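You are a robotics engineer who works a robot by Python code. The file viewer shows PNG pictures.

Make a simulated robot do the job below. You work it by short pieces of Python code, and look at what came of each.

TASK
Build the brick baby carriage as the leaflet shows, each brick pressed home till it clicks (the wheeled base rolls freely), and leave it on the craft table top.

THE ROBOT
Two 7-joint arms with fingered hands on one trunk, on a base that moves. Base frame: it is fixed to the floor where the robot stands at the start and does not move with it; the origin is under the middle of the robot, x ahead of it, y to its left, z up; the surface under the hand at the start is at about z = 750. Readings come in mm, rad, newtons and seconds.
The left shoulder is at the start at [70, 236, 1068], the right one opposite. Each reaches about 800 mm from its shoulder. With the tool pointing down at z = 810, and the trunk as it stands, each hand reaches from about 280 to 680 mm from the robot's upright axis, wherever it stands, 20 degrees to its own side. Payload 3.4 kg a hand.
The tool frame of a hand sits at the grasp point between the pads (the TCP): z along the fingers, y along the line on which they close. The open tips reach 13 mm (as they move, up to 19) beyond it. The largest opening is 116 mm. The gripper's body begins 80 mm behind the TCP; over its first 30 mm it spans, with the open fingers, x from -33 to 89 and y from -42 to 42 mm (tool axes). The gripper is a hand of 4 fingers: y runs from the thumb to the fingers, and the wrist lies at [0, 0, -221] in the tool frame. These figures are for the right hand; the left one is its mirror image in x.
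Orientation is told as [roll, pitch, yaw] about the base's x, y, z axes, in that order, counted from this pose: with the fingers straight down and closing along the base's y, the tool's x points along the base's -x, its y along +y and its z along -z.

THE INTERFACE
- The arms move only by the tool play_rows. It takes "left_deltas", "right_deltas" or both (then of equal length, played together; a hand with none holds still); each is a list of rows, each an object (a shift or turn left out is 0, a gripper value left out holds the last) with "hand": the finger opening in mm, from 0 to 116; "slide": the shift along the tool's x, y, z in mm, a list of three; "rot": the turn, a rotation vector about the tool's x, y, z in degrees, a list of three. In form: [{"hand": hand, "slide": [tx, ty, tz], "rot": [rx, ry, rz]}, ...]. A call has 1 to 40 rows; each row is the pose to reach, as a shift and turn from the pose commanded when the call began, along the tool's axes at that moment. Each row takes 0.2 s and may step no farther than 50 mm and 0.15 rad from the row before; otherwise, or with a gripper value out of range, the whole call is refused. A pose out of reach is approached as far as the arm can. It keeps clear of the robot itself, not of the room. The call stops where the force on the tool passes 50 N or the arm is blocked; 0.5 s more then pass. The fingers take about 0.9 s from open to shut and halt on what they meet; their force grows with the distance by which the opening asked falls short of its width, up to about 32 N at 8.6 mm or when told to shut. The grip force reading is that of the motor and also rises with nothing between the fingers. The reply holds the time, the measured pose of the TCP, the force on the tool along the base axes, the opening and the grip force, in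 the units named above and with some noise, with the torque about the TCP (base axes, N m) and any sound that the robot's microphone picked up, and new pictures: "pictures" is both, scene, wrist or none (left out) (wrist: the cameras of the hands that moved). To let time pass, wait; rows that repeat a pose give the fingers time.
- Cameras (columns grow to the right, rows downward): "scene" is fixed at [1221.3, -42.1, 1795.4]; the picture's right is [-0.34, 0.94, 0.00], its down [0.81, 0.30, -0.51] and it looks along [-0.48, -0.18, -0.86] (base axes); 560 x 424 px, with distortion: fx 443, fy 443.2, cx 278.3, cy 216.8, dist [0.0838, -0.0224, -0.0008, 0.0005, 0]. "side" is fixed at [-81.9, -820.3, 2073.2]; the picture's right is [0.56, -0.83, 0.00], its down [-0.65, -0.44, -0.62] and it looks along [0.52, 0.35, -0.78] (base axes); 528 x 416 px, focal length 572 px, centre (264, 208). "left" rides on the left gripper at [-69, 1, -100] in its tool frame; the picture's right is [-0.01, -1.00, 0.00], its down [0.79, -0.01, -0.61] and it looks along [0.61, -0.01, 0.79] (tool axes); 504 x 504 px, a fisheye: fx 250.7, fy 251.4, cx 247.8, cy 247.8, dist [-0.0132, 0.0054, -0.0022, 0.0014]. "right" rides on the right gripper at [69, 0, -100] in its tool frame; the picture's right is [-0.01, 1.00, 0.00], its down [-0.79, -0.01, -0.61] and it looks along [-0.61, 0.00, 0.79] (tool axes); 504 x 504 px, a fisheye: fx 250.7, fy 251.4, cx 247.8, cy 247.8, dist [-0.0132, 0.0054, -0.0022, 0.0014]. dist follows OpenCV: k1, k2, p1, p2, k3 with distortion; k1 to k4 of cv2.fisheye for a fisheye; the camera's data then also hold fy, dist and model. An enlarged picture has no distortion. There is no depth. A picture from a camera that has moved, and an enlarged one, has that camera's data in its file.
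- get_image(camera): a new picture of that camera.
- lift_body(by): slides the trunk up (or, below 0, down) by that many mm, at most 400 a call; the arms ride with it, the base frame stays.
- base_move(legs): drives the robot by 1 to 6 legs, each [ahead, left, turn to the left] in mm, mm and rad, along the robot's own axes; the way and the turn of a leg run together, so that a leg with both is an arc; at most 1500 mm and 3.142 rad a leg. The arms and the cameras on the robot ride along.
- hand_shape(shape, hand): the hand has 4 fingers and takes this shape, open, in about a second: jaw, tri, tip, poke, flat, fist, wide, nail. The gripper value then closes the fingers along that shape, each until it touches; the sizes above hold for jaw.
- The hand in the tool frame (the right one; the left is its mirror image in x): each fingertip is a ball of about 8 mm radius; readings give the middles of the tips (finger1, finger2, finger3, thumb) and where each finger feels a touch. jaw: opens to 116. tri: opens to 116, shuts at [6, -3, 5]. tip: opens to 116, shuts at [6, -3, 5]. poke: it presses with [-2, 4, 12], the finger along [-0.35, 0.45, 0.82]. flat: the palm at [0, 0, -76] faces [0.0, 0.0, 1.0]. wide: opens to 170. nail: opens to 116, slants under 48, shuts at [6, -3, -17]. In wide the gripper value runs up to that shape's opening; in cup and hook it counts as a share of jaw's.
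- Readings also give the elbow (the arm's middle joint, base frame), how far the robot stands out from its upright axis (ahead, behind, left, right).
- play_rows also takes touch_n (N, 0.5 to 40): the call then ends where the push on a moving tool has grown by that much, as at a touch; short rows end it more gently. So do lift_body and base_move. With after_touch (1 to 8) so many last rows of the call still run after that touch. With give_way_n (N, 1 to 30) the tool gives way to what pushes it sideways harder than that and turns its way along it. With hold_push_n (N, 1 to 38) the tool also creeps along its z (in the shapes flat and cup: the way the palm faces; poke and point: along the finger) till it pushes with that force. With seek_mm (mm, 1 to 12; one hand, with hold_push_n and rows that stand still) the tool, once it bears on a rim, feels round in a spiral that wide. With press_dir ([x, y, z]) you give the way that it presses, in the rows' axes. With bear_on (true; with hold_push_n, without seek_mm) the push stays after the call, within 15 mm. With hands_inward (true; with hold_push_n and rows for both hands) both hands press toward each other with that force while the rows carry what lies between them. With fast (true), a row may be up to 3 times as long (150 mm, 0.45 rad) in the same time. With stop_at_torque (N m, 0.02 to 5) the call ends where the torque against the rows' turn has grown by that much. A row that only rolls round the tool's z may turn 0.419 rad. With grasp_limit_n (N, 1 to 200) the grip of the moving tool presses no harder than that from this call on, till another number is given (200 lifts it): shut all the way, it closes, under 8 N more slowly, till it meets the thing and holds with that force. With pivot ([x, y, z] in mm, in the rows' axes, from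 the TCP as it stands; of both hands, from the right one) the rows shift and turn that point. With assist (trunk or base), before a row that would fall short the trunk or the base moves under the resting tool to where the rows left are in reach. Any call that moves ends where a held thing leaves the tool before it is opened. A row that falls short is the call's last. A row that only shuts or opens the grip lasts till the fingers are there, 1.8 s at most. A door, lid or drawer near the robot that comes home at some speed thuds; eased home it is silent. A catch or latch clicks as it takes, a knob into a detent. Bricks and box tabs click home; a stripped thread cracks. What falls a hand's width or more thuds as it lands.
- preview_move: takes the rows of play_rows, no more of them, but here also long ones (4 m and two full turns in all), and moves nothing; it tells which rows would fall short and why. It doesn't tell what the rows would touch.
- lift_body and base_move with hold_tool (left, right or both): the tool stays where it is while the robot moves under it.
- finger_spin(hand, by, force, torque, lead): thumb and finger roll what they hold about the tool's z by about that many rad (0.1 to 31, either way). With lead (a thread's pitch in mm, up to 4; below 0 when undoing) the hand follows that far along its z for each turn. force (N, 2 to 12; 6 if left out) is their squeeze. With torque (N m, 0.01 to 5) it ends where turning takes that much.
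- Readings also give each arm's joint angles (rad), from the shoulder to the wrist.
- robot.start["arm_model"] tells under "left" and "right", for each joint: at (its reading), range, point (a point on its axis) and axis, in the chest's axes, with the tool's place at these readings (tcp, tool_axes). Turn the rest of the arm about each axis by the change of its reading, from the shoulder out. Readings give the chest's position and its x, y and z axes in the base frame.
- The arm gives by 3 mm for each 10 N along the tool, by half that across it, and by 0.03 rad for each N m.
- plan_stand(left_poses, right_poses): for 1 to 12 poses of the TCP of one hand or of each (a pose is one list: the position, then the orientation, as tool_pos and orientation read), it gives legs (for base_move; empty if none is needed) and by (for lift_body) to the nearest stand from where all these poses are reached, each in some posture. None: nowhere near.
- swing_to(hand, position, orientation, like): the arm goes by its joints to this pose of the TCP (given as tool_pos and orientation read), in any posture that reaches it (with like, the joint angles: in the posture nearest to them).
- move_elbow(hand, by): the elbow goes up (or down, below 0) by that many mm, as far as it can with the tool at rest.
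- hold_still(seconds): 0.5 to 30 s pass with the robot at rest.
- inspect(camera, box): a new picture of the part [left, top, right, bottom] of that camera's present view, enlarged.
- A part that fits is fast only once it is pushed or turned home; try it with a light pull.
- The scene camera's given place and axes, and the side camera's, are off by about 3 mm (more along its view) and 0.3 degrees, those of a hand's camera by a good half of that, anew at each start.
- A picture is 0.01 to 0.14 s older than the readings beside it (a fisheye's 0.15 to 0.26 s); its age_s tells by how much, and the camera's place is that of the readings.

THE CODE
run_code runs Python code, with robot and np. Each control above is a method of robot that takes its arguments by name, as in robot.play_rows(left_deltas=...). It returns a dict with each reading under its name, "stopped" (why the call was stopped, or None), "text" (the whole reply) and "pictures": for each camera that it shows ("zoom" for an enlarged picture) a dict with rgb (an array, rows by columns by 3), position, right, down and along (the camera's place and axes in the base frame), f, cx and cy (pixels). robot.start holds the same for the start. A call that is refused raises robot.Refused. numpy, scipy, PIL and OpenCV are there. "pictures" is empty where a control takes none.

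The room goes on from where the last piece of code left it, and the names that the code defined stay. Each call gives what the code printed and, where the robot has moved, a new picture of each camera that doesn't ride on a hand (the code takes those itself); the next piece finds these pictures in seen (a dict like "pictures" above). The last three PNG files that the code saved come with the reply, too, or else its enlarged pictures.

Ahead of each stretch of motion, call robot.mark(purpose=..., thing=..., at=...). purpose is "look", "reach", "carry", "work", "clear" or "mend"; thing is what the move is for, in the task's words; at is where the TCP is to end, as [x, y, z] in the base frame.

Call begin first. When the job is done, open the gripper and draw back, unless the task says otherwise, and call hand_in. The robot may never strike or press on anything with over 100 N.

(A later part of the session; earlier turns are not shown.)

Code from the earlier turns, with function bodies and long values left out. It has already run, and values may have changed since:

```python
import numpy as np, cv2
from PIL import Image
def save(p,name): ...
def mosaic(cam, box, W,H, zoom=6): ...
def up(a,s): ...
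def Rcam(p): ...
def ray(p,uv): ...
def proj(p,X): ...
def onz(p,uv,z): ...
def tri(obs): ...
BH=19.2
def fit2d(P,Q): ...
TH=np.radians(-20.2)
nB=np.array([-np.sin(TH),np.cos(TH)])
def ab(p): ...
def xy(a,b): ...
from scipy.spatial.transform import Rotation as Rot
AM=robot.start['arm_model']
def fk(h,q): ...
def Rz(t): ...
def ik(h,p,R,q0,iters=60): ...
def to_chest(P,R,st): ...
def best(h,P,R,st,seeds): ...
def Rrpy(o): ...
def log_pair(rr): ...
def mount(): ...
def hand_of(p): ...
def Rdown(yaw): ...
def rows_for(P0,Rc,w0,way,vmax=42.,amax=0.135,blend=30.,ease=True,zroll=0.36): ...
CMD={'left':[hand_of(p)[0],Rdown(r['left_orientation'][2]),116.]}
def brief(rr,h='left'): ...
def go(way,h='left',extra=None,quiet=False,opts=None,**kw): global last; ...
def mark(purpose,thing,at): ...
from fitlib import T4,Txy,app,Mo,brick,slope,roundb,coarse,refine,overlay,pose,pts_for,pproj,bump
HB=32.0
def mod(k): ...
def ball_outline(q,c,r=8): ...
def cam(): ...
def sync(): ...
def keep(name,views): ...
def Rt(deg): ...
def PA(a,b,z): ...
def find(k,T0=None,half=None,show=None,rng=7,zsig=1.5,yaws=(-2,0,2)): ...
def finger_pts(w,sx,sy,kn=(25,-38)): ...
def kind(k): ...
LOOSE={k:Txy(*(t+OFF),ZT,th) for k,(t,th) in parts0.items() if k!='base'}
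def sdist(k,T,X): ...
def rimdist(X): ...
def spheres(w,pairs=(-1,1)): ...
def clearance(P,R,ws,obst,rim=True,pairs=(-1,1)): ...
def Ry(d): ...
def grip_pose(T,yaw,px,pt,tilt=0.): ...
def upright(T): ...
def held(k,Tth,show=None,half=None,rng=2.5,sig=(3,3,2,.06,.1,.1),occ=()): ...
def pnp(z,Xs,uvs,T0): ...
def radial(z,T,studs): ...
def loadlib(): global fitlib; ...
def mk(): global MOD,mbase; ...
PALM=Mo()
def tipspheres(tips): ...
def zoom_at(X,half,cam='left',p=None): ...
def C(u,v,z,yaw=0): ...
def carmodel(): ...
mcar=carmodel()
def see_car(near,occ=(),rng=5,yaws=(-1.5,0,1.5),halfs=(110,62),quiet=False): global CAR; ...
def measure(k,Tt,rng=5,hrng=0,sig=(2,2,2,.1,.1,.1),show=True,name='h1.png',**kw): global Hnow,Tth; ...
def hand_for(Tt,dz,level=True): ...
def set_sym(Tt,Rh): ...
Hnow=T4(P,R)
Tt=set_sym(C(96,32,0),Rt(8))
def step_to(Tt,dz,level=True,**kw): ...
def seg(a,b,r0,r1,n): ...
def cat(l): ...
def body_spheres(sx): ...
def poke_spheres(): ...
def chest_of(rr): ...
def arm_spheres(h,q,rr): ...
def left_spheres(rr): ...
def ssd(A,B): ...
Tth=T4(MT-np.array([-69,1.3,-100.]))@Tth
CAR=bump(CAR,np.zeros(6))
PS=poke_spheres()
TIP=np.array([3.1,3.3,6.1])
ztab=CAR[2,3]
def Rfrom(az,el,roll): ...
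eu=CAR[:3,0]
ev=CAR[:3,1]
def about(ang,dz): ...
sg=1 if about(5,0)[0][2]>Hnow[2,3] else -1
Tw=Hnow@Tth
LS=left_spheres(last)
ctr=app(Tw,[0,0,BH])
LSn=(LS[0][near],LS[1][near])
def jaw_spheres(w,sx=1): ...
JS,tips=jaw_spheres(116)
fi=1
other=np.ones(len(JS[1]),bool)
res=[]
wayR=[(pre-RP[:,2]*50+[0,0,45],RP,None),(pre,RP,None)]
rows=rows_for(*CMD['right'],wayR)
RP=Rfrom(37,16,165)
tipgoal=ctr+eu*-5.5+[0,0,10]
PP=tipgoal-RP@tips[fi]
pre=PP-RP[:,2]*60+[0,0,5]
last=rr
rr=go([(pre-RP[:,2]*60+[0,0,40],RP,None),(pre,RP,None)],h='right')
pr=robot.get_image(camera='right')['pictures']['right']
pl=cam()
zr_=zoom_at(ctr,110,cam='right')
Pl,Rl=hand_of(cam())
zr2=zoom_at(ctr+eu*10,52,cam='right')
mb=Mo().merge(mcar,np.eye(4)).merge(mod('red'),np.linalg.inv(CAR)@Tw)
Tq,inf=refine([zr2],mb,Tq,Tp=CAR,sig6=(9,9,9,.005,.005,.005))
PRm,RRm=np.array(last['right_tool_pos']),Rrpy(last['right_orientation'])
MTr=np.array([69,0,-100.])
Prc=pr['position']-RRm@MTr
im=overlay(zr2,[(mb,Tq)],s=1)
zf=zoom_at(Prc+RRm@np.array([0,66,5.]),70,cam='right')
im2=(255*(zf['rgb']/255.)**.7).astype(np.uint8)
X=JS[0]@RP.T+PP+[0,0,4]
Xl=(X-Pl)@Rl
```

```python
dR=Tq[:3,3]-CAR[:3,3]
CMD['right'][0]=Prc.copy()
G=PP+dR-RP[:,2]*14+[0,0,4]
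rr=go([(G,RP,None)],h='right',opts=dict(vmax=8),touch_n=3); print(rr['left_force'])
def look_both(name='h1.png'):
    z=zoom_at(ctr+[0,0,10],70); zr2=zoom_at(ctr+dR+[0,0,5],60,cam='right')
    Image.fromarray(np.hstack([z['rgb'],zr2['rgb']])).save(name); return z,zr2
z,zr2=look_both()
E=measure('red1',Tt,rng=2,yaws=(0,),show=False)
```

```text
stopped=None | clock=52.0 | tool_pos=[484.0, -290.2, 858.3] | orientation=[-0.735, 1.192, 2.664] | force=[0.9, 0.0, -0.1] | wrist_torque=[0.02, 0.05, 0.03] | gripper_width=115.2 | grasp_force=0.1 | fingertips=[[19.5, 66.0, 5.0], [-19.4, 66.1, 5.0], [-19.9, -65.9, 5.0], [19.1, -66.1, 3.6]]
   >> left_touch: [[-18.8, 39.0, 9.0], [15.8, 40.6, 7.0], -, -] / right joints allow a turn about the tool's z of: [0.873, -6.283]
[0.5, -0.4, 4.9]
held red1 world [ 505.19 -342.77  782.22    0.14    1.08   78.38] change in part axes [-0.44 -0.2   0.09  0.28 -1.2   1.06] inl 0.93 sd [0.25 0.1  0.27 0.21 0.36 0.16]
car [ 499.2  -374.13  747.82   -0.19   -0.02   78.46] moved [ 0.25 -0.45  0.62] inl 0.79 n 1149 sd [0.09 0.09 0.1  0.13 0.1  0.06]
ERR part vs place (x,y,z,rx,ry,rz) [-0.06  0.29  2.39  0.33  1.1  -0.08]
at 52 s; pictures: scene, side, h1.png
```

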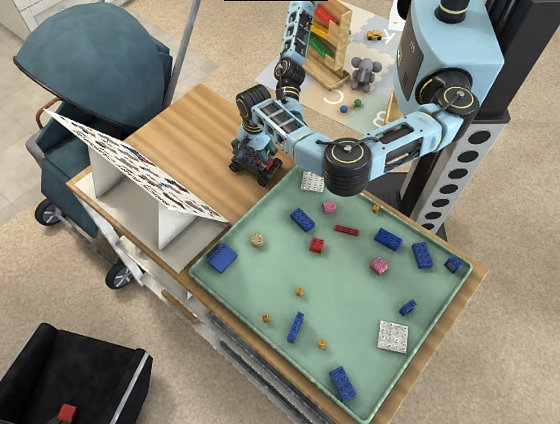

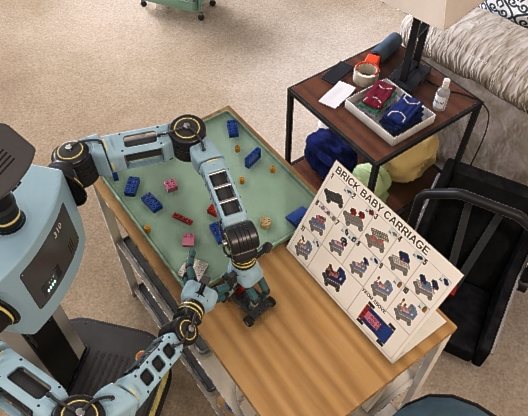

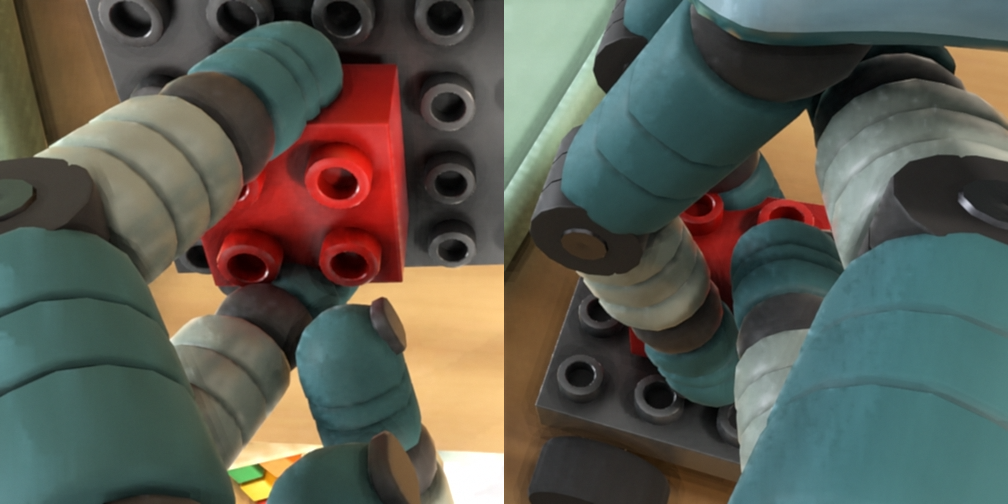

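```python
Tw=Hnow@Tth; Tcw=T4(app(Tw,[0,0,BH]),CAR[:3,:3])
d1=ray(z,(299,360))[0]; d2=ray(z,(408,362))[0]; ang=np.arccos(d1@d2)/2; dist=8/np.sin(ang); dc=ray(z,(353,358))[0]
print('by left cam (size)',dist,app(np.linalg.inv(Tcw),z['position']+dc*dist))
print('expected',app(np.linalg.inv(Tcw),tipgoal-RP[:,2]*14+[0,0,4]))
for dd in (95,100,105,110): print(dd,app(np.linalg.inv(Tcw),z['position']+dc*dd))
# right camera: fit base + brick there
mb=Mo().merge(mcar,np.eye(4)).merge(mod('red'),np.linalg.inv(CAR)@Tw)
RRm=Rrpy(last['right_orientation']); Prc=zr2['position']-RRm@MTr
c,r_=tipspheres(last['right_fingertips']); zr2['_sph']=(np.vstack([zr2['_sph'][0],c@RRm.T+Prc]),np.r_[zr2['_sph'][1]-3,r_])
Tq2=coarse([zr2],mb,Tq,rng=4,zs=(-2,-1,0,1,2)); Tq2,inf=refine([zr2],mb,Tq2,Tp=Tq,sig6=(3,3,3,.005,.005,.005)); print(pose(Tq2),inf)
print('by right cam',app(np.linalg.inv(Tq2@np.linalg.inv(CAR)@Tcw),Prc+RRm@tips[1]))
Image.fromarray(overlay(zr2,[(mb,Tq2)],s=1)).save('h2.png')
```

```text
by left cam (size) 118.96659213272966 [-9.23 13.39 19.43]
expected [-11.5   12.14  16.85]
95 [-12.58  -4.21  35.35]
100 [-11.88  -0.54  32.03]
105 [-11.18   3.13  28.71]
110 [-10.48   6.8   25.38]
[ 503.49 -372.49  750.43    0.08    0.     78.12] {'n': 230, 'inl': 0.53, 'sd': array([0.25, 0.17, 0.37, 0.23, 0.25, 0.17])}
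by right cam [-9.96 13.35 18.33]
at 52 s; pictures: h2.png
```

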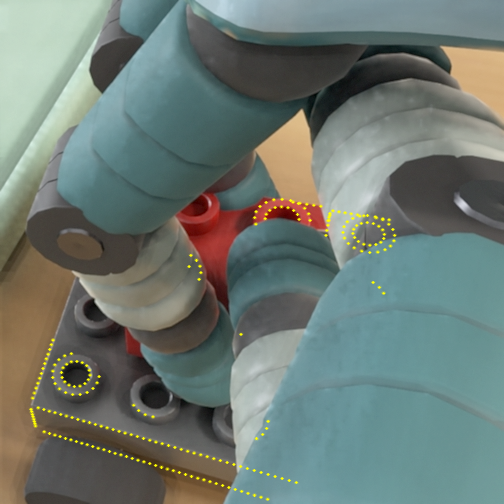

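```python
G=CMD['right'][0]+eu*5.1+ev*-13.4+[0,0,-5.5]
mark('work','red 2x2 brick',G-[0,0,4])
rr=go([(G,RP,None)],h='right',opts=dict(vmax=5),touch_n=3); print(rr['left_force'])
dn=[float(v) for v in RP.T@np.array([0,0,-1.])]
rr=robot.play_rows(right_deltas=[{}]*8,hold_push_n=22,press_dir=dn,bear_on=True); last=rr; brief(rr,'right'); print(rr['left_force'])
z,zr2=look_both('h2.png')
E=measure('red1',Tt,rng=2,yaws=(0,),hrng=2,show=False); print('brick in tool',app(Tth,[[0,0,0]]))
```

```text
stopped=None | clock=53.2 | tool_pos=[497.3, -287.5, 853.0] | orientation=[-0.735, 1.192, 2.664] | force=[0.0, -0.1, -0.1] | wrist_torque=[-0.01, -0.03, -0.06] | gripper_width=115.2 | grasp_force=0.0 | fingertips=[[19.5, 66.0, 5.0], [-19.4, 66.1, 5.0], [-19.9, -65.9, 5.0], [19.1, -66.1, 3.6]]
   >> left_touch: [[-17.2, 38.9, 9.0], [15.3, 41.7, 7.3], -, -] / right joints allow a turn about the tool's z of: [0.873, -6.283]
[0.8, -0.9, 5.1]
stopped=None | clock=55.4 | tool_pos=[496.7, -287.9, 845.4] | orientation=[-0.642, 1.227, 2.75] | force=[-0.8, 0.9, 21.4] | wrist_torque=[-1.34, -0.3, -0.11] | gripper_width=114.6 | grasp_force=0.0 | fingertips=[[19.5, 66.0, 5.0], [-19.1, 64.9, 5.3], [-19.9, -65.9, 5.0], [19.1, -66.1, 3.6]]
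   >> left_mean force: [2.08, -0.26, 2.7] / left_touch: [[-17.4, 39.3, 10.7], [15.3, 40.1, 8.6], -, -] / right_mean force: [-1.61, 0.39, 15.69] / right_still pressing with: 22 / right_touch: [-, [-22.9, 73.1, 9.2], -, -] / right joints allow a turn about the tool's z of: [0.873, -6.283]
[2.3, -2.2, 2.4]
held red1 world [ 506.69 -341.93  781.03   -0.26   -5.19   78.8 ] change in part axes [ 0.66 -0.59 -0.02 -0.2  -6.25  0.64] inl 0.72 sd [0.31 0.11 0.33 0.22 0.45 0.19]
car [ 500.32 -373.29  747.29   -0.33    0.06   78.64] moved [ 1.05 -0.93 -0.53] inl 0.82 n 1104 sd [0.09 0.09 0.11 0.12 0.11 0.06]
ERR part vs place (x,y,z,rx,ry,rz) [-0.03 -0.26  1.77  0.07 -5.25  0.13]
brick in tool [[-0.97 36.86 15.15]]
at 56 s; pictures: scene, side, h2.png
```

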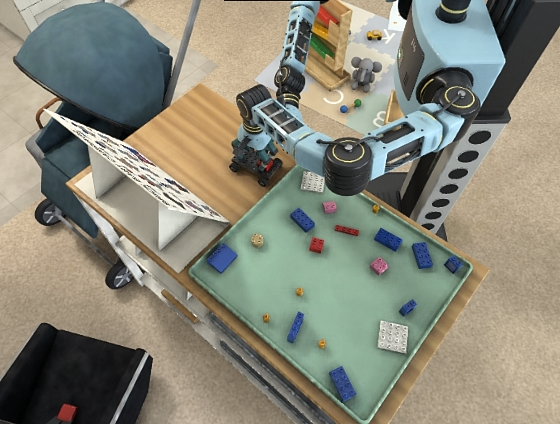

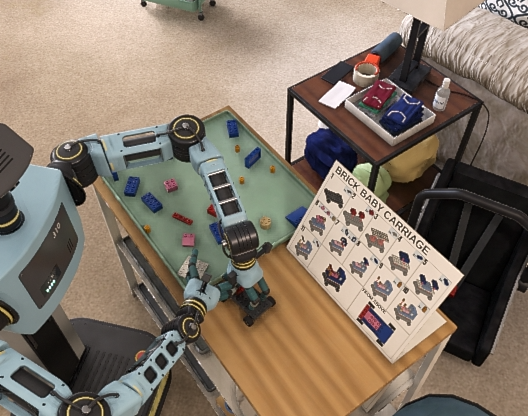

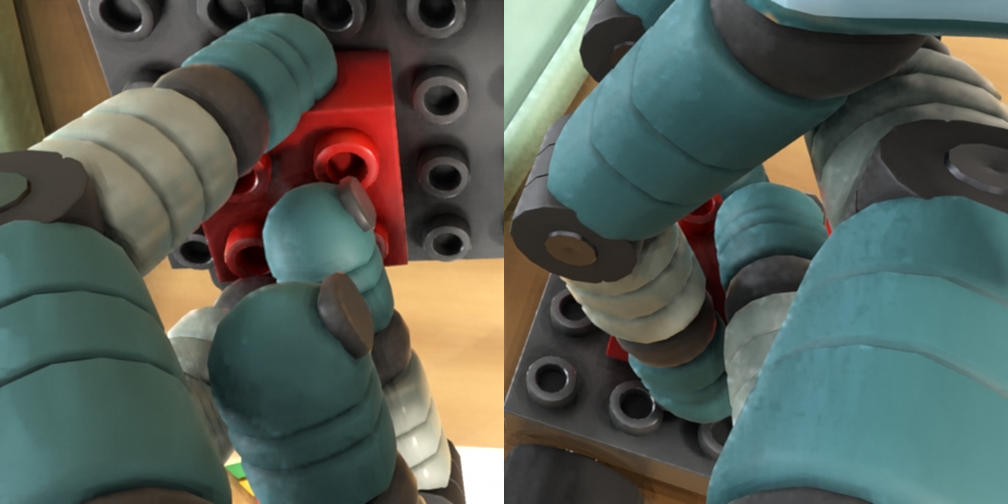

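```python
P,R=sync()
dirn=eu*np.cos(np.radians(30))+np.array([0,0,np.sin(np.radians(30))])
G=P+dirn*32
mark('mend','red 2x2 brick',G)
rr=go([(G,R,None)],opts=dict(vmax=2.5,ease=False),touch_n=15); print('right',rr['right_force'],rr['right_tool_pos'])
z,zr2=look_both('h2.png')
```

```text
stopped=None | clock=58.8 | tool_pos=[509.6, -350.6, 815.4] | orientation=[-0.078, 0.025, -0.185] | force=[-0.2, -0.4, 0.5] | wrist_torque=[0.05, 0.01, -0.01] | gripper_width=56.0 | grasp_force=0.0 | fingertips=[[-19.2, 39.3, 5.2], [19.2, 34.0, 6.0], [19.1, -36.8, 5.2], [-18.3, -35.8, 5.4]]
   >> left_touch: [[-15.9, 41.9, 10.6], [14.3, 40.5, 7.2], -, -] / right_still pressing with: 22 / right_touch: [-, [-22.7, 66.5, 6.1], -, -] / left joints allow a turn about the tool's z of: [3.316, -2.443]
   rows 13 cam-hand [ 505.06 -350.19  814.69] off cmd [-0.22 -0.4  -0.09] rot(deg) [-0.23  0.5   0.35] q [1.637, 0.754, -1.737, 1.751, -1.557, 1.361, 0.454] chest z 1066.8
right [0.2, -0.4, 7.7] [498.6, -287.8, 824.3]
at 59 s; pictures: scene, side, h2.png
```

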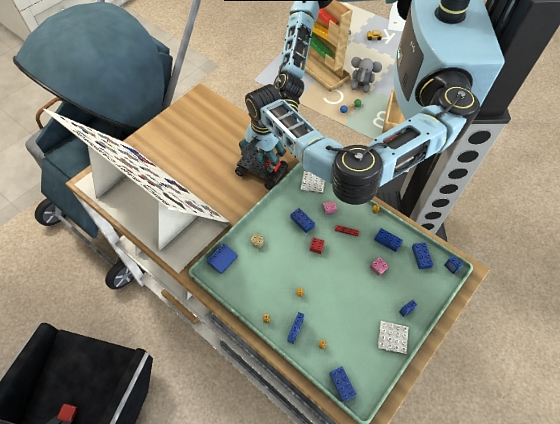

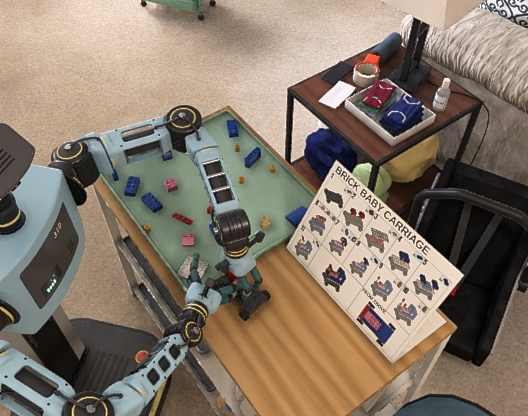

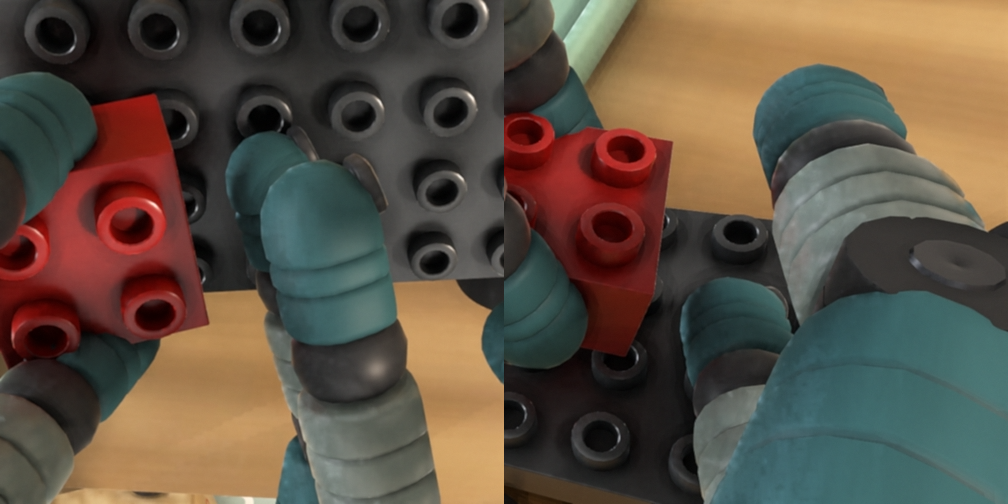

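```python
P,R=hand_of(cam()); H=T4(P,R)
best_=None
z=zoom_at(app(H@Tth,mod('red').X[::5]),56)
for ya in (6,10,14):
  for ry in (-12,-6,0,6):
    for dz in (0,-2.5):
        T0=H@Tth@T4([0,0,11.])@T4([0,0,dz],Rz(np.radians(ya))@Ry(ry))@T4([0,0,-11.])
        T1=coarse([z],mod('red'),T0,rng=3,step=1); T2,inf=refine([z],mod('red'),T1,sig6=(5,5,5,.3,.3,.3),ks=(2,1.5,1.2,.9,.7,.5,.5))
        if best_ is None or inf['inl']>best_[0]: best_=(inf['inl'],T2)
Tw=best_[1]; Tth=np.linalg.inv(H)@Tw; print(best_[0],pose(Tw)); 
print('tips in brick frame',app(np.linalg.inv(Tth),np.array(last['left_fingertips'])[:2]))
CAR=bump(CAR,np.r_[eu*8,0,0,0])
vs=see_car(app(CAR,[[10,0,HB]]),occ=[(mod('red'),Tw)],rng=9,yaws=(-3,-1.5,0,1.5,3),halfs=(150,90)); print(ab(CAR[:2,3]))
Image.fromarray(np.hstack([overlay(z,[(mod('red'),Tw)],s=1),overlay(vs[0],[(mcar,CAR)],s=1)])).save('h1.png')
```

```text
0.93 [ 512.16 -314.33  795.43   -0.09  -10.41   84.91]
tips in brick frame [[  2.55 -18.89  10.59]
 [  1.14  19.85  11.64]]
car [ 502.08 -368.49  747.42    0.04    0.31   80.55] moved [-2.94 -0.62  0.12] inl 0.6 n 2090 sd [0.11 0.1  0.11 0.16 0.12 0.07]
[ 598.43 -172.46]
at 59 s; pictures: h1.png
```

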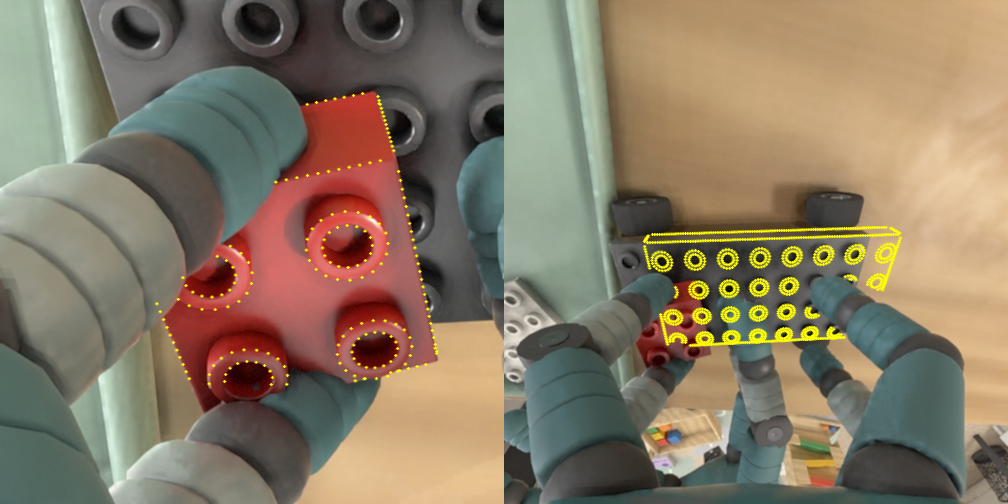

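```python
def see_car(near,occ=(),rng=5,yaws=(-1.5,0,1.5),halfs=(110,62),quiet=False,alias=False):
    global CAR
    p=cam(); vs=[zoom_at(near,h_,p=p) for h_ in halfs]; out=[]
    for sh in ((-16,0,16) if alias else (0,)):
        T0=bump(upright(CAR),np.r_[CAR[:3,0]*sh,0,0,0])
        T1=coarse(vs[:1],mcar,T0,rng=rng,yaws=yaws,zs=(-2,0,2),occ=occ) if rng else T0
        out.append(refine(vs,mcar,T1,Tp=T0,sig6=(50,50,5,.01,.01,1),occ=occ))
    T2,inf=max(out,key=lambda o:o[1]['inl'])
    if not quiet: print('car',pose(T2),'moved',CAR[:3,:3].T@(T2[:3,3]-CAR[:3,3]),'inl',[o[1]['inl'] for o in out],'n',inf['n'],'sd',inf['sd'][:3])
    CAR=T2; return vs
vs=see_car(app(CAR,[[10,0,HB]]),occ=[(mod('red'),Tw)],rng=3,yaws=(0,),halfs=(150,90),alias=True); print(ab(CAR[:2,3]))
ZTAB=747.5
def left_cfg(w,rollx,spot,yawT=0.):
    R=Rt(yawT); R=Rot.from_rotvec(R[:,0]*np.radians(rollx)*sg).as_matrix()@R
    tipmid=np.r_[spot,ZTAB+11.1]+np.r_[nB,0]*1.8
    return tipmid-R@np.array([0,w/2+8,5.]),R
spot=xy(545,-305); Tsp=Txy(*spot,ZTAB,TH+np.pi/2)
st=(*last['robot x, y, heading'],1067.)
def reach(h,P,R,q0=None):
    seeds=[np.array(last[h+'_joint angles'])] if q0 is None else [q0]
    q,e,er=best(h,P,R,st,seeds); return q,e+300*er
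out={}
for w,rollx in [(56,15),(116,42),(116,55)]:
    Pl,Rl=left_cfg(w,rollx,spot); ql,el_=reach('left',Pl,Rl)
    X,r_=jaw_spheres(w,-1)[0]; LSn=cat([(X@Rl.T+Pl,r_),arm_spheres('left',ql,last)])
    res=[]
    for name,(XS,tipl) in [('jaw116',jaw_spheres(116)),('poke',(PS,[TIP]))]:
      for fi,tp in enumerate(tipl):
        if name=='jaw116' and fi not in (1,2): continue
        dors=np.array([0,np.sign(tp[1]),0.]) if name!='poke' else np.array([0.25,-0.8,0.55]); dist_=np.array([0,0,1.]) if name!='poke' else np.array([-.35,.45,.82])
        other=np.ones(len(XS[1]),bool); other[fi*15:fi*15+3]=False
        for az in range(-30,91,15):
            for el in (20,30,40,50,60):
                for roll in range(-180,180,15):
                    R=Rfrom(az,el,roll); X=(XS[0]-tp)@R.T+np.r_[spot,ZTAB+BH+9]
                    nail=(R@(8.5*dors+3*dist_))[2]-4+8
                    ct=(X[:,2]-XS[1]).min()-ZTAB
                    if ct<6 or nail<2.5: continue
                    c1=ssd((X,XS[1]),LSn)
                    if c1<0: continue
                    c3=(sdist('base',CAR,X)-XS[1]).min()-15
                    res.append((round(min(c1,c3),1),round(ct,1),round(nail,1),name,fi,az,el,roll))
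    res.sort(reverse=True); out[w,rollx]=res
    print(w,rollx,'left reach err',round(el_,1),ql)
    for nm in ('jaw116','poke'):
        for q in [q for q in res if q[3]==nm][:4]: print('   ',[float(v) if not isinstance(v,str) else v for v in q])
Image.new('RGB',(8,8)).save('none.png')
```

```text
car [ 504.71 -352.69  747.36    0.02    0.26   80.52] moved [16.02 -0.01  0.03] inl [0.55, 0.59, 0.65] n 2067 sd [0.1  0.08 0.11]
[ 595.45 -156.72]
56 15 left reach err 0.0 [ 1.48  0.12 -1.71  1.   -1.62  1.14  0.19]
    [3.2, 20.2, 3.0, 'jaw116', 1.0, 30.0, 20.0, -180.0]
    [2.2, 20.2, 3.0, 'jaw116', 1.0, 15.0, 20.0, -180.0]
    [1.6, 20.2, 3.0, 'jaw116', 1.0, 45.0, 20.0, -180.0]
    [1.3, 20.2, 3.0, 'jaw116', 1.0, 60.0, 20.0, -180.0]
116 42 left reach err 0.3 [ 1.45  0.44 -1.71  1.49 -2.03  0.71  0.56]
    [6.3, 20.2, 3.0, 'jaw116', 1.0, 75.0, 20.0, -180.0]
    [6.2, 20.2, 3.0, 'jaw116', 1.0, 60.0, 20.0, -180.0]
    [6.0, 20.2, 3.0, 'jaw116', 1.0, 45.0, 20.0, -180.0]
    [4.6, 20.2, 3.0, 'jaw116', 1.0, 30.0, 20.0, -180.0]
    [1.1, 8.7, 2.6, 'poke', 0.0, 30.0, 40.0, 60.0]
116 55 left reach err 0.0 [ 1.34  0.58 -1.68  1.67 -2.46  0.55  0.84]
    [7.8, 20.2, 3.0, 'jaw116', 1.0, 75.0, 20.0, -180.0]
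    [7.8, 20.2, 3.0, 'jaw116', 1.0, 60.0, 20.0, -180.0]
    [7.8, 20.2, 2.5, 'jaw116', 1.0, 75.0, 30.0, -180.0]
    [7.8, 20.2, 2.5, 'jaw116', 1.0, 60.0, 30.0, -180.0]
    [5.2, 8.7, 2.6, 'poke', 0.0, 30.0, 40.0, 60.0]
    [4.2, 7.6, 3.2, 'poke', 0.0, 30.0, 40.0, 75.0]
    [3.0, 8.7, 2.6, 'poke', 0.0, 15.0, 40.0, 60.0]
    [1.4, 9.3, 3.6, 'poke', 0.0, 30.0, 40.0, 90.0]
at 59 s; pictures: none.png
```

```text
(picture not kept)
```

```python
JS,tips=jaw_spheres(116)
RP2=Rfrom(48,23,180); PP2=np.r_[spot,ZTAB+BH+9]-RP2@tips[1]
wait=PP2-RP2[:,2]*85+[0,0,15]
Pr0,Rr0=np.array(last['right_tool_pos']),Rrpy(last['right_orientation'])
wayR=[(Pr0+[0,0,14],Rr0,None),(Pr0+[0,0,28]-Rr0[:,2]*95,RP,None),(wait,RP2,None)]
LS=left_spheres(last)
def path_clear(P0,R0_,way,XS,OB,n=12):
    o=[];Pp,Rp=P0,R0_
    for P_,R_,_ in way:
        c=[]
        for s in np.linspace(0,1,n):
            Rm=Rp@Rot.from_rotvec(Rot.from_matrix(Rp.T@R_).as_rotvec()*s).as_matrix(); c.append(ssd((XS[0]@Rm.T+Pp+(P_-Pp)*s,XS[1]),OB))
        o.append(round(float(min(c)),1)); Pp,Rp=P_,R_
    return o
print('right path',path_clear(Pr0-dR,Rr0,[(a_-dR,b_,c_) for a_,b_,c_ in wayR],JS,LS))
P,R=sync(); Pl,Rl=left_cfg(116,42,spot)
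wayL=[(P+[0,0,25],R,58.),(Pl+[0,0,55],Rl,116.),(Pl+[0,0,12],Rl,116.)]
print('left path',path_clear(P,R,wayL,jaw_spheres(100,-1)[0],(JS[0]@RP2.T+wait,JS[1])))
CMD['right']=[Pr0,Rr0,116.]
print(robot.preview_move(right_deltas=rows_for(*CMD['right'],wayR))['text'].split('\n')[0], robot.preview_move(left_deltas=rows_for(*CMD['left'],wayL))['text'].split('\n')[0])
```

```text
right path [0.4, 4.3, 28.9]
left path [140.3, 30.0, 19.1]
every row is in reach every row is in reach
at 59 s; pictures: scene, side
```

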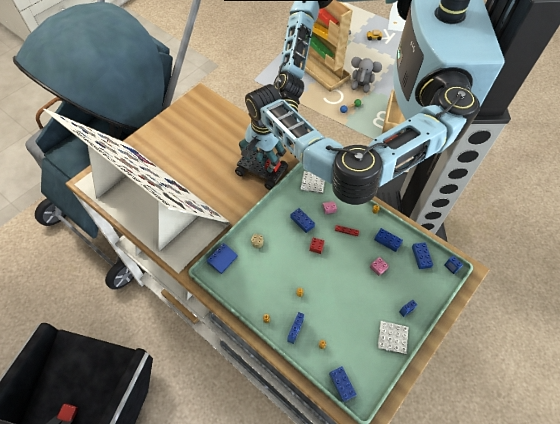

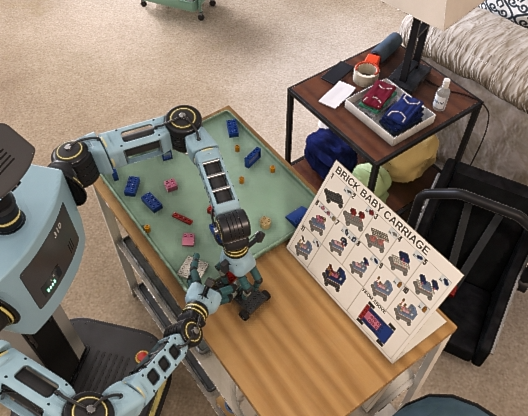

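```python
wayR[0]=(Pr0+[0,0,12]-eu*3-Rr0[:,2]*6,Rr0,None)
mark('mend','red 2x2 brick',wait)
rr=go(wayR,h='right',opts=dict(vmax=25,blend=8)); print(rr['right_joint angles'],'off',np.array(rr['right_tool_pos'])-wait, np.degrees(Rot.from_matrix(Rrpy(rr['right_orientation'])@RP2.T).as_rotvec()))
P,R=sync(); wayL[0]=(P+[0,0,25],R,62.)
mark('mend','red 2x2 brick',Pl)
rr=go(wayL,opts=dict(vmax=30,blend=15))
def refit_any(k,Tw0,yas=(-6,0,6),rys=(-12,-6,0,6,12),axis='y'):
    z=zoom_at(app(Tw0,mod(k).X[::5]),52); b=None
    for ya in yas:
        for ry in rys:
            T0=Tw0@T4([0,0,11.],Rz(np.radians(ya))@Rot.from_euler(axis,ry,degrees=True).as_matrix())@T4([0,0,-11.])
            T1=coarse([z],mod(k),T0,rng=4,step=1,zs=(-2,0,2)); T2,inf=refine([z],mod(k),T1,sig6=(5,5,5,.3,.3,.3),ks=(2,1.5,1.2,.9,.7,.5,.5))
            if b is None or inf['inl']*inf['n']>b[0]: b=(inf['inl']*inf['n'],T2,inf)
    print(pose(b[1]),b[2]); return b[1],z
P,R=hand_of(cam()); tm=P+R@np.array(last['left_fingertips'])[:2].mean(0)
Tw,z=refit_any('red1',T4(tm-[0,0,11.1]-np.r_[nB,0]*1.8,Rz(TH+np.radians(95))))
Image.fromarray(np.hstack([overlay(z,[(mod('red'),Tw)],s=1),robot.get_image(camera='right')['pictures']['right']['rgb']])).save('h1.png')
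```

```text
stopped=None | clock=62.2 | tool_pos=[305.8, -453.1, 839.5] | orientation=[-0.051, 1.172, -2.699] | force=[0.1, -0.2, 0.2] | wrist_torque=[0.04, 0.0, -0.03] | gripper_width=114.7 | grasp_force=0.0 | fingertips=[[19.5, 66.0, 5.0], [-18.9, 66.0, 4.2], [-19.9, -65.9, 5.0], [19.1, -66.1, 3.6]]
   >> left_touch: [[-15.5, 41.9, 11.1], [15.6, 39.7, 11.4], -, -] / right joints allow a turn about the tool's z of: [0.349, -6.283]
[1.751, 0.609, -2.358, 1.295, 0.227, 1.058, 2.681] off [-2.86 -1.88 -3.86] [1.09 0.37 0.25]
stopped=None | clock=64.8 | tool_pos=[394.0, -516.5, 819.4] | orientation=[-0.732, -0.003, -0.347] | force=[-0.4, 0.6, -0.4] | wrist_torque=[-0.01, 0.0, 0.02] | gripper_width=115.4 | grasp_force=0.0 | fingertips=[[-19.6, 65.8, 4.8], [18.8, 67.2, 4.6], [18.6, -65.3, 5.4], [-18.2, -66.2, 4.6]]
   >> left joints allow a turn about the tool's z of: [4.014, -3.142]
   rows 10 cam-hand [ 390.57 -516.99  818.08] off cmd [-0.43 -1.36 -0.39] rot(deg) [ 0.19 -0.14  0.28] q [1.473, 0.468, -1.689, 1.539, -2.032, 0.745, 0.571] chest z 1066.1
[ 410.85 -476.35  756.4    -1.11   14.02   75.38] {'n': 191, 'inl': 0.16, 'sd': array([0.68, 0.23, 1.14, 0.63, 1.32, 0.61])}
at 65 s; pictures: scene, side, h1.png
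```

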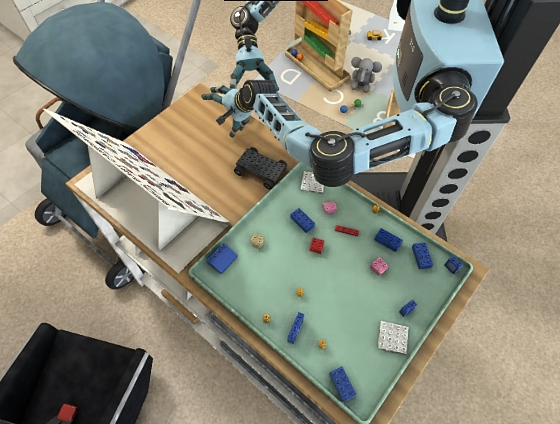

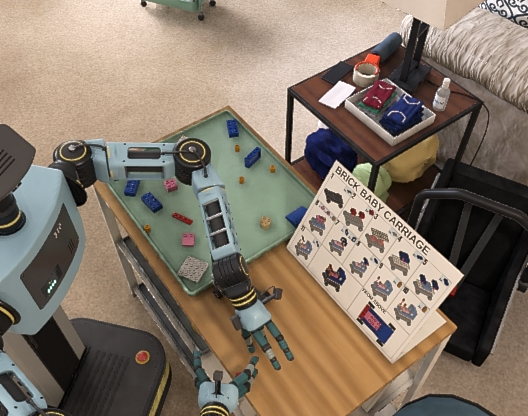

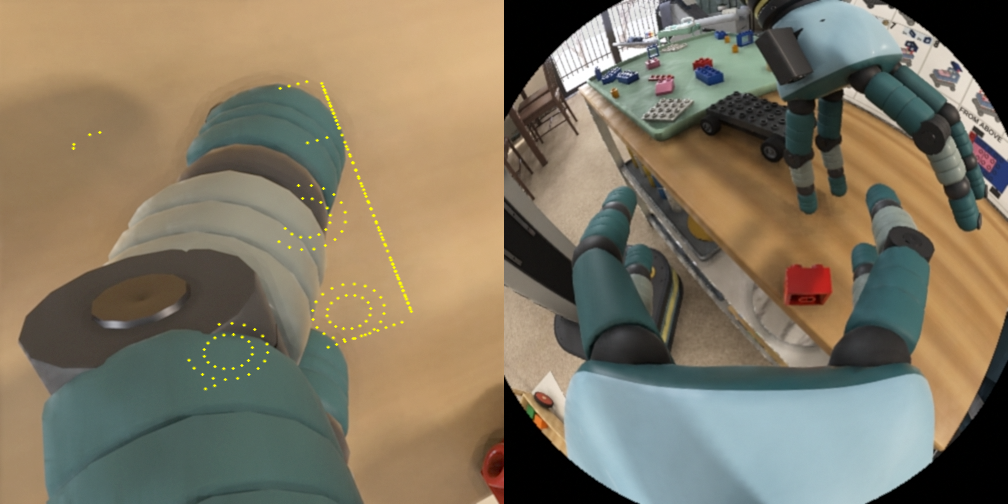

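```python
pr=robot.get_image(camera='right')['pictures']['right']; pl=cam()
c0=onz(pr,[(303,285)],ZTAB+18)[0]; print(c0,ab(c0))
zr2=zoom_at(c0,50,cam='right'); zl=zoom_at(c0,50); 
for z_ in (zr2,): z_.pop('_sph'); z_.pop('_palm')
qs=zoom_at(c0,44,cam='side')
Image.fromarray(np.hstack([zr2['rgb'],zl['rgb'],np.asarray(up(qs['rgb'],1).resize((640,504)))])).save('h1.png')
e=onz(pr,[(150,160),(230,250),(300,322)],ZTAB); print('edge',[ab(v) for v in e])
```

```text
[ 325.85 -487.97  765.5 ] [ 474.3  -345.44]
edge [array([ 466.27, -102.51]), array([ 458.67, -275.8 ]), array([ 457.04, -362.95])]
at 65 s; pictures: h1.png
```

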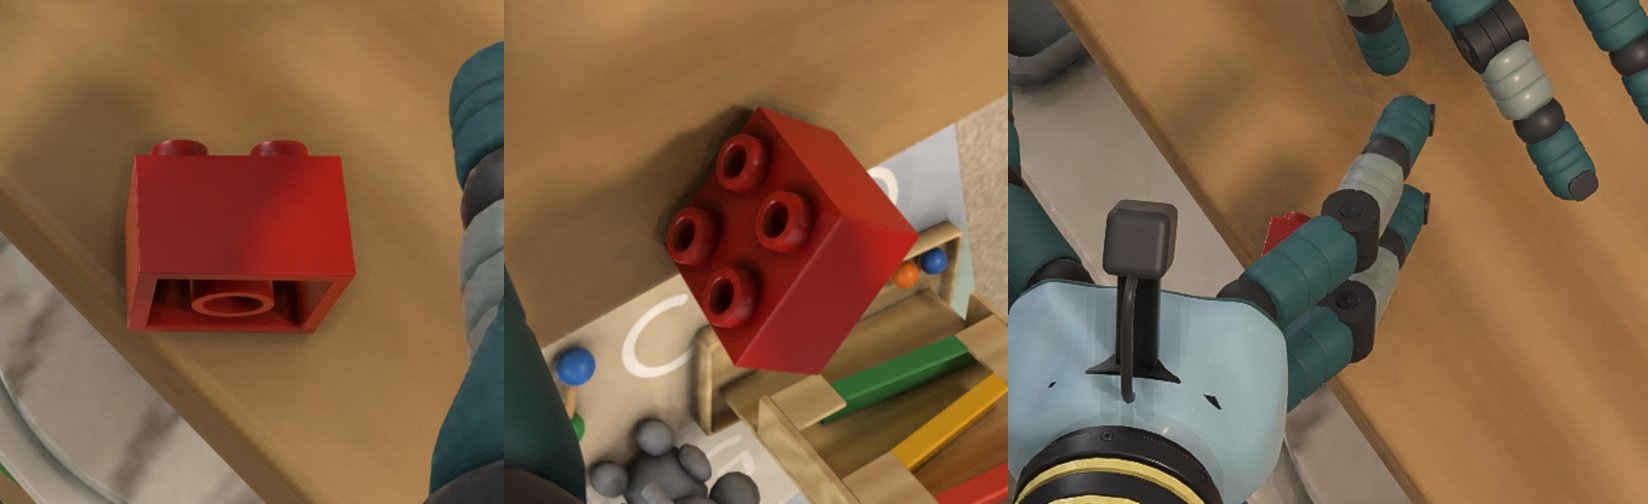

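```python
# right-hand camera helpers
RPAIRS=[(Rrpy(robot.start['right_orientation']),Rcam(robot.start['pictures']['right']).T),(Rrpy(last['right_orientation']),Rcam(pr).T),(RRm,Rcam(zr2).T)][:2]
MRr=Rot.from_matrix([a_.T@b_ for a_,b_ in RPAIRS]).mean().as_matrix(); MTr=np.array([69,0,-100.])
def camr(): return robot.get_image(camera='right')['pictures']['right']
def rhand_of(p):
    R=Rot.from_matrix(Rcam(p).T).as_matrix()@MRr.T; return p['position']-R@MTr,R
def rzoom(X,half,p=None):
    z=zoom_at(X,half,cam='right',p=p); P,R=rhand_of(z); c,r_=tipspheres(last['right_fingertips']); z['_sph']=(c@R.T+P,r_); z['_palm']=(PALM,T4(P,R)); return z
def lying(c,azT):
    s=np.r_[np.cos(TH+np.radians(azT)),np.sin(TH+np.radians(azT)),0]; x=np.array([0,0,1.]); R=np.c_[x,np.cross(s,x),s]
    return T4(np.array(c)-s*9.6,R)
T0=lying([*c0[:2],ZTAB+15.8],48)
uv=[(135,156),(341,157),(354,274),(139,273),(128,330),(314,333)]
Xs=np.array([(15.8,1,19.2),(15.8,-1,19.2),(15.8,-1,0),(15.8,1,0),(-15.8,1,0),(-15.8,-1,0)])*[1,15.8,1]
if pproj(zr2,app(T0,Xs[:1]))[0][0,0]>pproj(zr2,app(T0,Xs[1:2]))[0][0,0]: Xs[:,1]*=-1
Tl,e=pnp(zr2,Xs,np.array(uv,float),T0); Tl,inf=refine([zr2],mod('red'),Tl,sig6=(9,9,9,.1,.1,.1))
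print(e,inf,'centre',app(Tl,[0,0,9.6]),ab(app(Tl,[0,0,9.6])),'stud dir',Tl[:3,2],np.degrees(np.arctan2(Tl[1,2],Tl[0,2])-TH),'up',Tl[:3,0])
P,R=sync()
t2=LOOSE['red2']; G2,RG2=grip_pose(t2,-90,-19,[0,0,13.5]); G2=G2+[0,0,60]
mark('reach','red 2x2 brick',G2)
rr=go([(P+[0,0,70]+np.r_[xy(10,20),0],R,100.),(PA(640,-60,900),Rt(-40),70.),(G2,RG2,56.)],opts=dict(blend=35))
Image.fromarray(overlay(zr2,[(mod('red'),Tl)],s=1)).save('h1.png')
```

```text
1.504264083671103 {'n': 209, 'inl': 0.93, 'sd': array([0.15, 0.05, 0.35, 0.19, 0.22, 0.21])} centre [ 324.02 -488.46  764.22] [ 472.75 -346.53] stud dir [0.9  0.43 0.02] 45.96292864004709 up [-0.04  0.02  1.  ]
stopped=None | clock=68.4 | tool_pos=[692.8, -106.8, 830.7] | orientation=[-0.005, -0.005, -1.525] | force=[-0.5, -0.5, 0.4] | wrist_torque=[-0.01, 0.03, 0.01] | gripper_width=55.8 | grasp_force=0.1 | fingertips=[[-19.1, 36.3, 4.1], [19.0, 36.3, 3.9], [18.6, -36.3, 4.8], [-18.7, -36.4, 5.3]]
   >> left joints allow a turn about the tool's z of: [1.396, -4.363]
   rows 15 cam-hand [ 691.1  -102.83  828.1 ] off cmd [ 2.27  4.06 -3.4 ] rot(deg) [-0.33  0.05 -0.03] q [1.7, 1.805, -1.717, 2.227, -1.606, 1.566, -1.456] chest z 1062.0
at 68 s; pictures: scene, side, h1.png
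```

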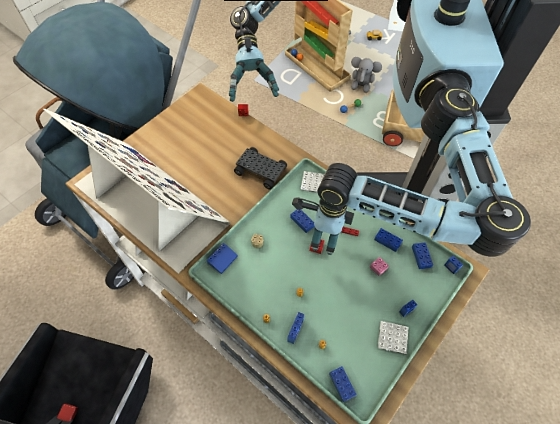

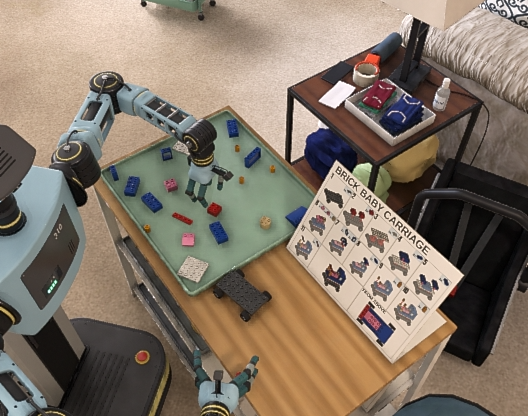

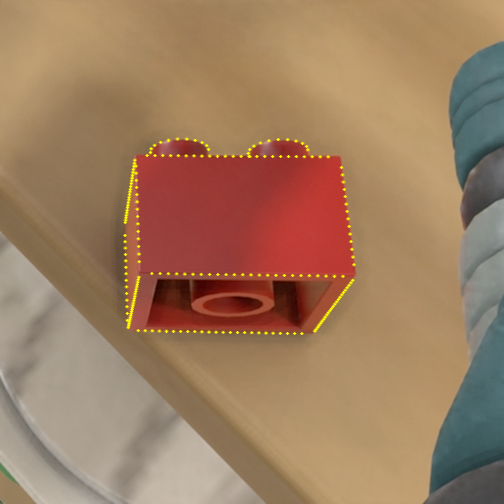

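```python
def rsync():
    P,R=rhand_of(camr()); CMD['right'][0]=P; CMD['right'][1]=R; return P,R
Tl=lying(app(Tl,[0,0,9.6]),46)
RG=Rfrom(46,100,180); pin=app(Tl,[2.5,0,13.0]); G=pin-RG@np.array([-19,0,5.])
Pr0,Rr0=rsync()
wayR=[(G+[0,0,62]-np.r_[xy(8,8),0],Rfrom(46,75,180),70.),(G+[0,0,32],RG,52.)]
print(robot.preview_move(right_deltas=rows_for(*CMD['right'],wayR+[(G,RG,50.)]))['text'].split('\n')[0])
mark('mend','red 2x2 brick',G)
rr=go(wayR,h='right',opts=dict(vmax=25,amax=0.12,blend=30)); print(rr['right_joint angles'])
z=rzoom(app(Tl,mod('red').X[::5]),48)
T1=coarse([z],mod('red'),Tl,rng=7,zs=(-3,-1.5,0,1.5,3),yaws=(-2,0,2)); Tl2,inf=refine([z],mod('red'),T1,Tp=Tl,sig6=(9,9,4,.005,.005,.1))
print(inf,'centre',app(Tl2,[0,0,9.6]),'az',np.degrees(np.arctan2(Tl2[1,2],Tl2[0,2])-TH))
Image.fromarray(np.hstack([overlay(z,[(mod('red'),Tl2)],s=1),camr()['rgb']])).save('h1.png')
```

```text
right hand would fall short: row 5, 6, 7, 8, 9, 10, 11, 12 (row 5: joint 3, 7 at its end (1 is at the shoulder); short by 5.0 mm and 0.122 rad; another posture of the arm reaches the last pose; with assist the robot looks for a place from which the rows are in reach)
stopped=None | clock=70.6 | tool_pos=[320.8, -468.9, 834.0] | orientation=[-0.008, 0.698, -2.671] | force=[0.0, 0.0, 0.0] | wrist_torque=[0.0, -0.02, 0.0] | gripper_width=84.9 | grasp_force=0.1 | fingertips=[[19.4, 49.6, 5.1], [-19.5, 50.4, 4.4], [-18.7, -49.7, 5.5], [20.0, -49.5, 5.2]]
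   >> right hand out of reach, approached as far as the arm can: row 6 (row 6: joint 3, 7 at its end (1 is at the shoulder); short by 5.0 mm and 0.157 rad) / right joints allow a turn about the tool's z of: [0.0, -6.283]
[2.03, 0.365, -2.564, 1.342, 0.026, 0.887, 3.009]
{'n': 124, 'inl': 0.73, 'sd': array([0.09, 0.1 , 0.54, 0.28, 0.28, 0.27])} centre [ 319.13 -487.04  763.77] az 41.045788499579686
at 71 s; pictures: scene, side, h1.png
```

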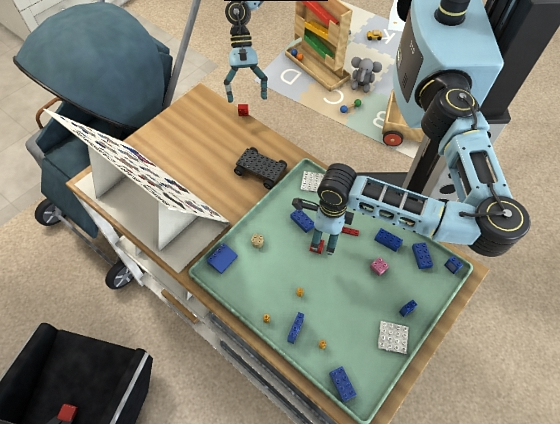

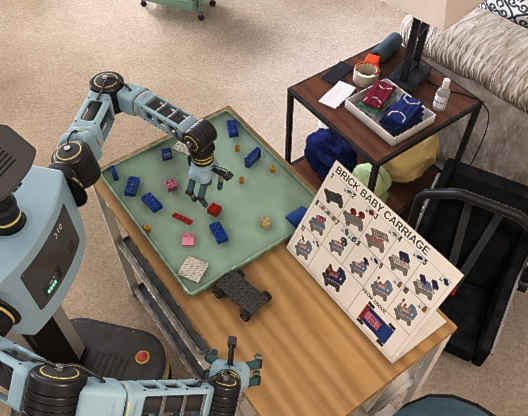

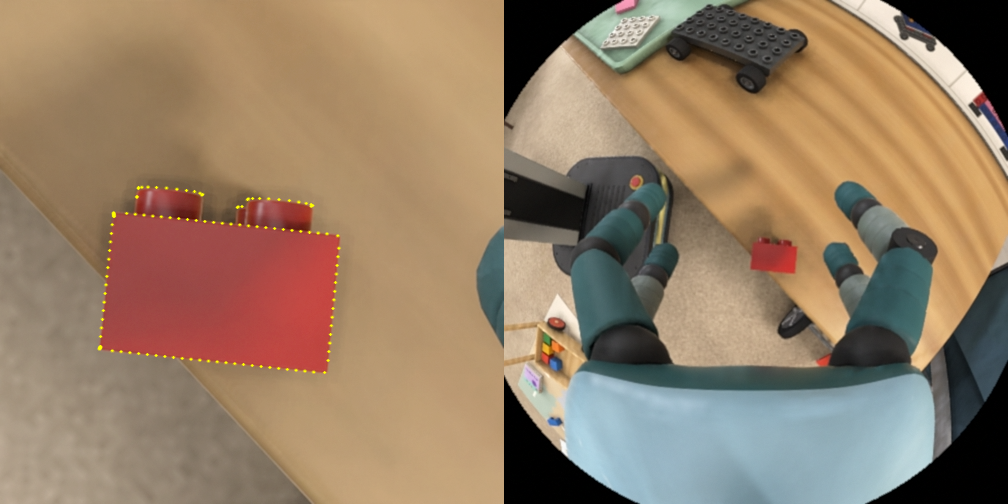

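```python
qs2=zoom_at(c0,44,cam='side'); qc=zoom_at(c0,46,cam='scene')
print(qs['cx'],qs2['cx'],qs['cy'],qs2['cy'])
Tl3=coarse([zl],mod('red'),Tl,rng=8,zs=(-3,-1.5,0,1.5,3),yaws=(-6,-3,0,3)); Tl3,inf=refine([zl],mod('red'),Tl3,Tp=Tl,sig6=(9,9,2,.005,.005,.2)); print('left cam at 65 s',inf,app(Tl3,[0,0,9.6]),np.degrees(np.arctan2(Tl3[1,2],Tl3[0,2])-TH))
Image.fromarray(np.hstack([np.asarray(up(qs['rgb'][140:290,190:340],3)),np.asarray(up(qs2['rgb'][140:290,190:340],3)),np.asarray(up(qc['rgb'][137:287,205:355],3))])).save('h1.png')
st=(*last['robot x, y, heading'],1065.)
rng_=np.random.RandomState(0)
def all_ik(h,P,R,n=25):
    lo,hi=np.array(AM[h]['range']).T; p,Rr=to_chest(P,R,st); out=[]
    for i in range(n):
        s=np.array(last[h+'_joint angles']) if i==0 else rng_.uniform(lo,hi)
        q,e,er=ik(h,p,Rr,s,iters=80)
        if e<1 and er<.01: out.append((round(float(np.minimum(q-lo,hi-q).min()),2),q))
    return sorted(out,key=lambda t:-t[0])
for h,R_ in [('right',Rfrom(41,100,180)),('right',Rfrom(41,100,0)),('left',Rfrom(41,100,0)),('left',Rfrom(41,100,180))]:
    print(h)
    for m_,q in all_ik(h,G,R_)[:4]: print('  ',m_,q)
```

```text
384.0 384.0 -809.0 -809.0
left cam at 65 s {'n': 304, 'inl': 0.37, 'sd': array([0.42, 0.14, 0.35, 0.23, 0.25, 0.42])} [ 319.03 -489.18  762.92] 39.60610801529909
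right
   0.44 [ 1.54  0.04 -1.83  0.92 -1.54  1.48 -2.26]
   0.38 [ 1.38  0.05 -1.51  0.92 -1.86  1.62 -2.28]
   0.26 [ 1.23  0.02 -1.22  0.92 -2.17  1.75 -2.34]
   0.21 [ 1.78 -0.1  -2.36  0.92 -0.98  1.24 -2.34]
right
code10:24: RuntimeWarning: divide by zero encountered in scalar divide
  dq*=min(1,0.4/np.abs(dq).max()); q=np.clip(q+dq,lo+0.02,hi-0.02)
   0.4 [ 1.63  0.   -2.02  0.92 -1.35  1.39  0.87]
   0.31 [ 1.29  0.04 -1.34  0.92 -2.04  1.7   0.83]
   0.27 [ 1.24  0.03 -1.24  0.92  1.   -1.74 -2.33]
   0.22 [ 1.18  0.   -1.12  0.92  0.86 -1.79 -2.37]
left
   0.37 [ 1.47 -0.03 -1.71  0.83 -1.43  1.27  0.85]
   0.35 [ 1.25 -0.05 -1.23  0.83 -1.92  1.48  0.83]
   0.22 [ 1.05 -0.18 -0.73  0.84 -2.46  1.66  0.7 ]
   0.04 [ 1.81 -0.23 -2.53  0.83 -0.46  0.99  0.62]
left
   0.38 [ 1.47 -0.03 -1.7   0.84 -1.45  1.28 -2.29]
   0.38 [ 1.44 -0.02 -1.64  0.84 -1.51  1.31 -2.29]
   0.37 [ 1.31 -0.03 -1.37  0.84 -1.78  1.42 -2.3 ]
   0.35 [ 1.57 -0.05 -1.93  0.83  1.94 -1.18  0.82]
at 71 s; pictures: h1.png
```

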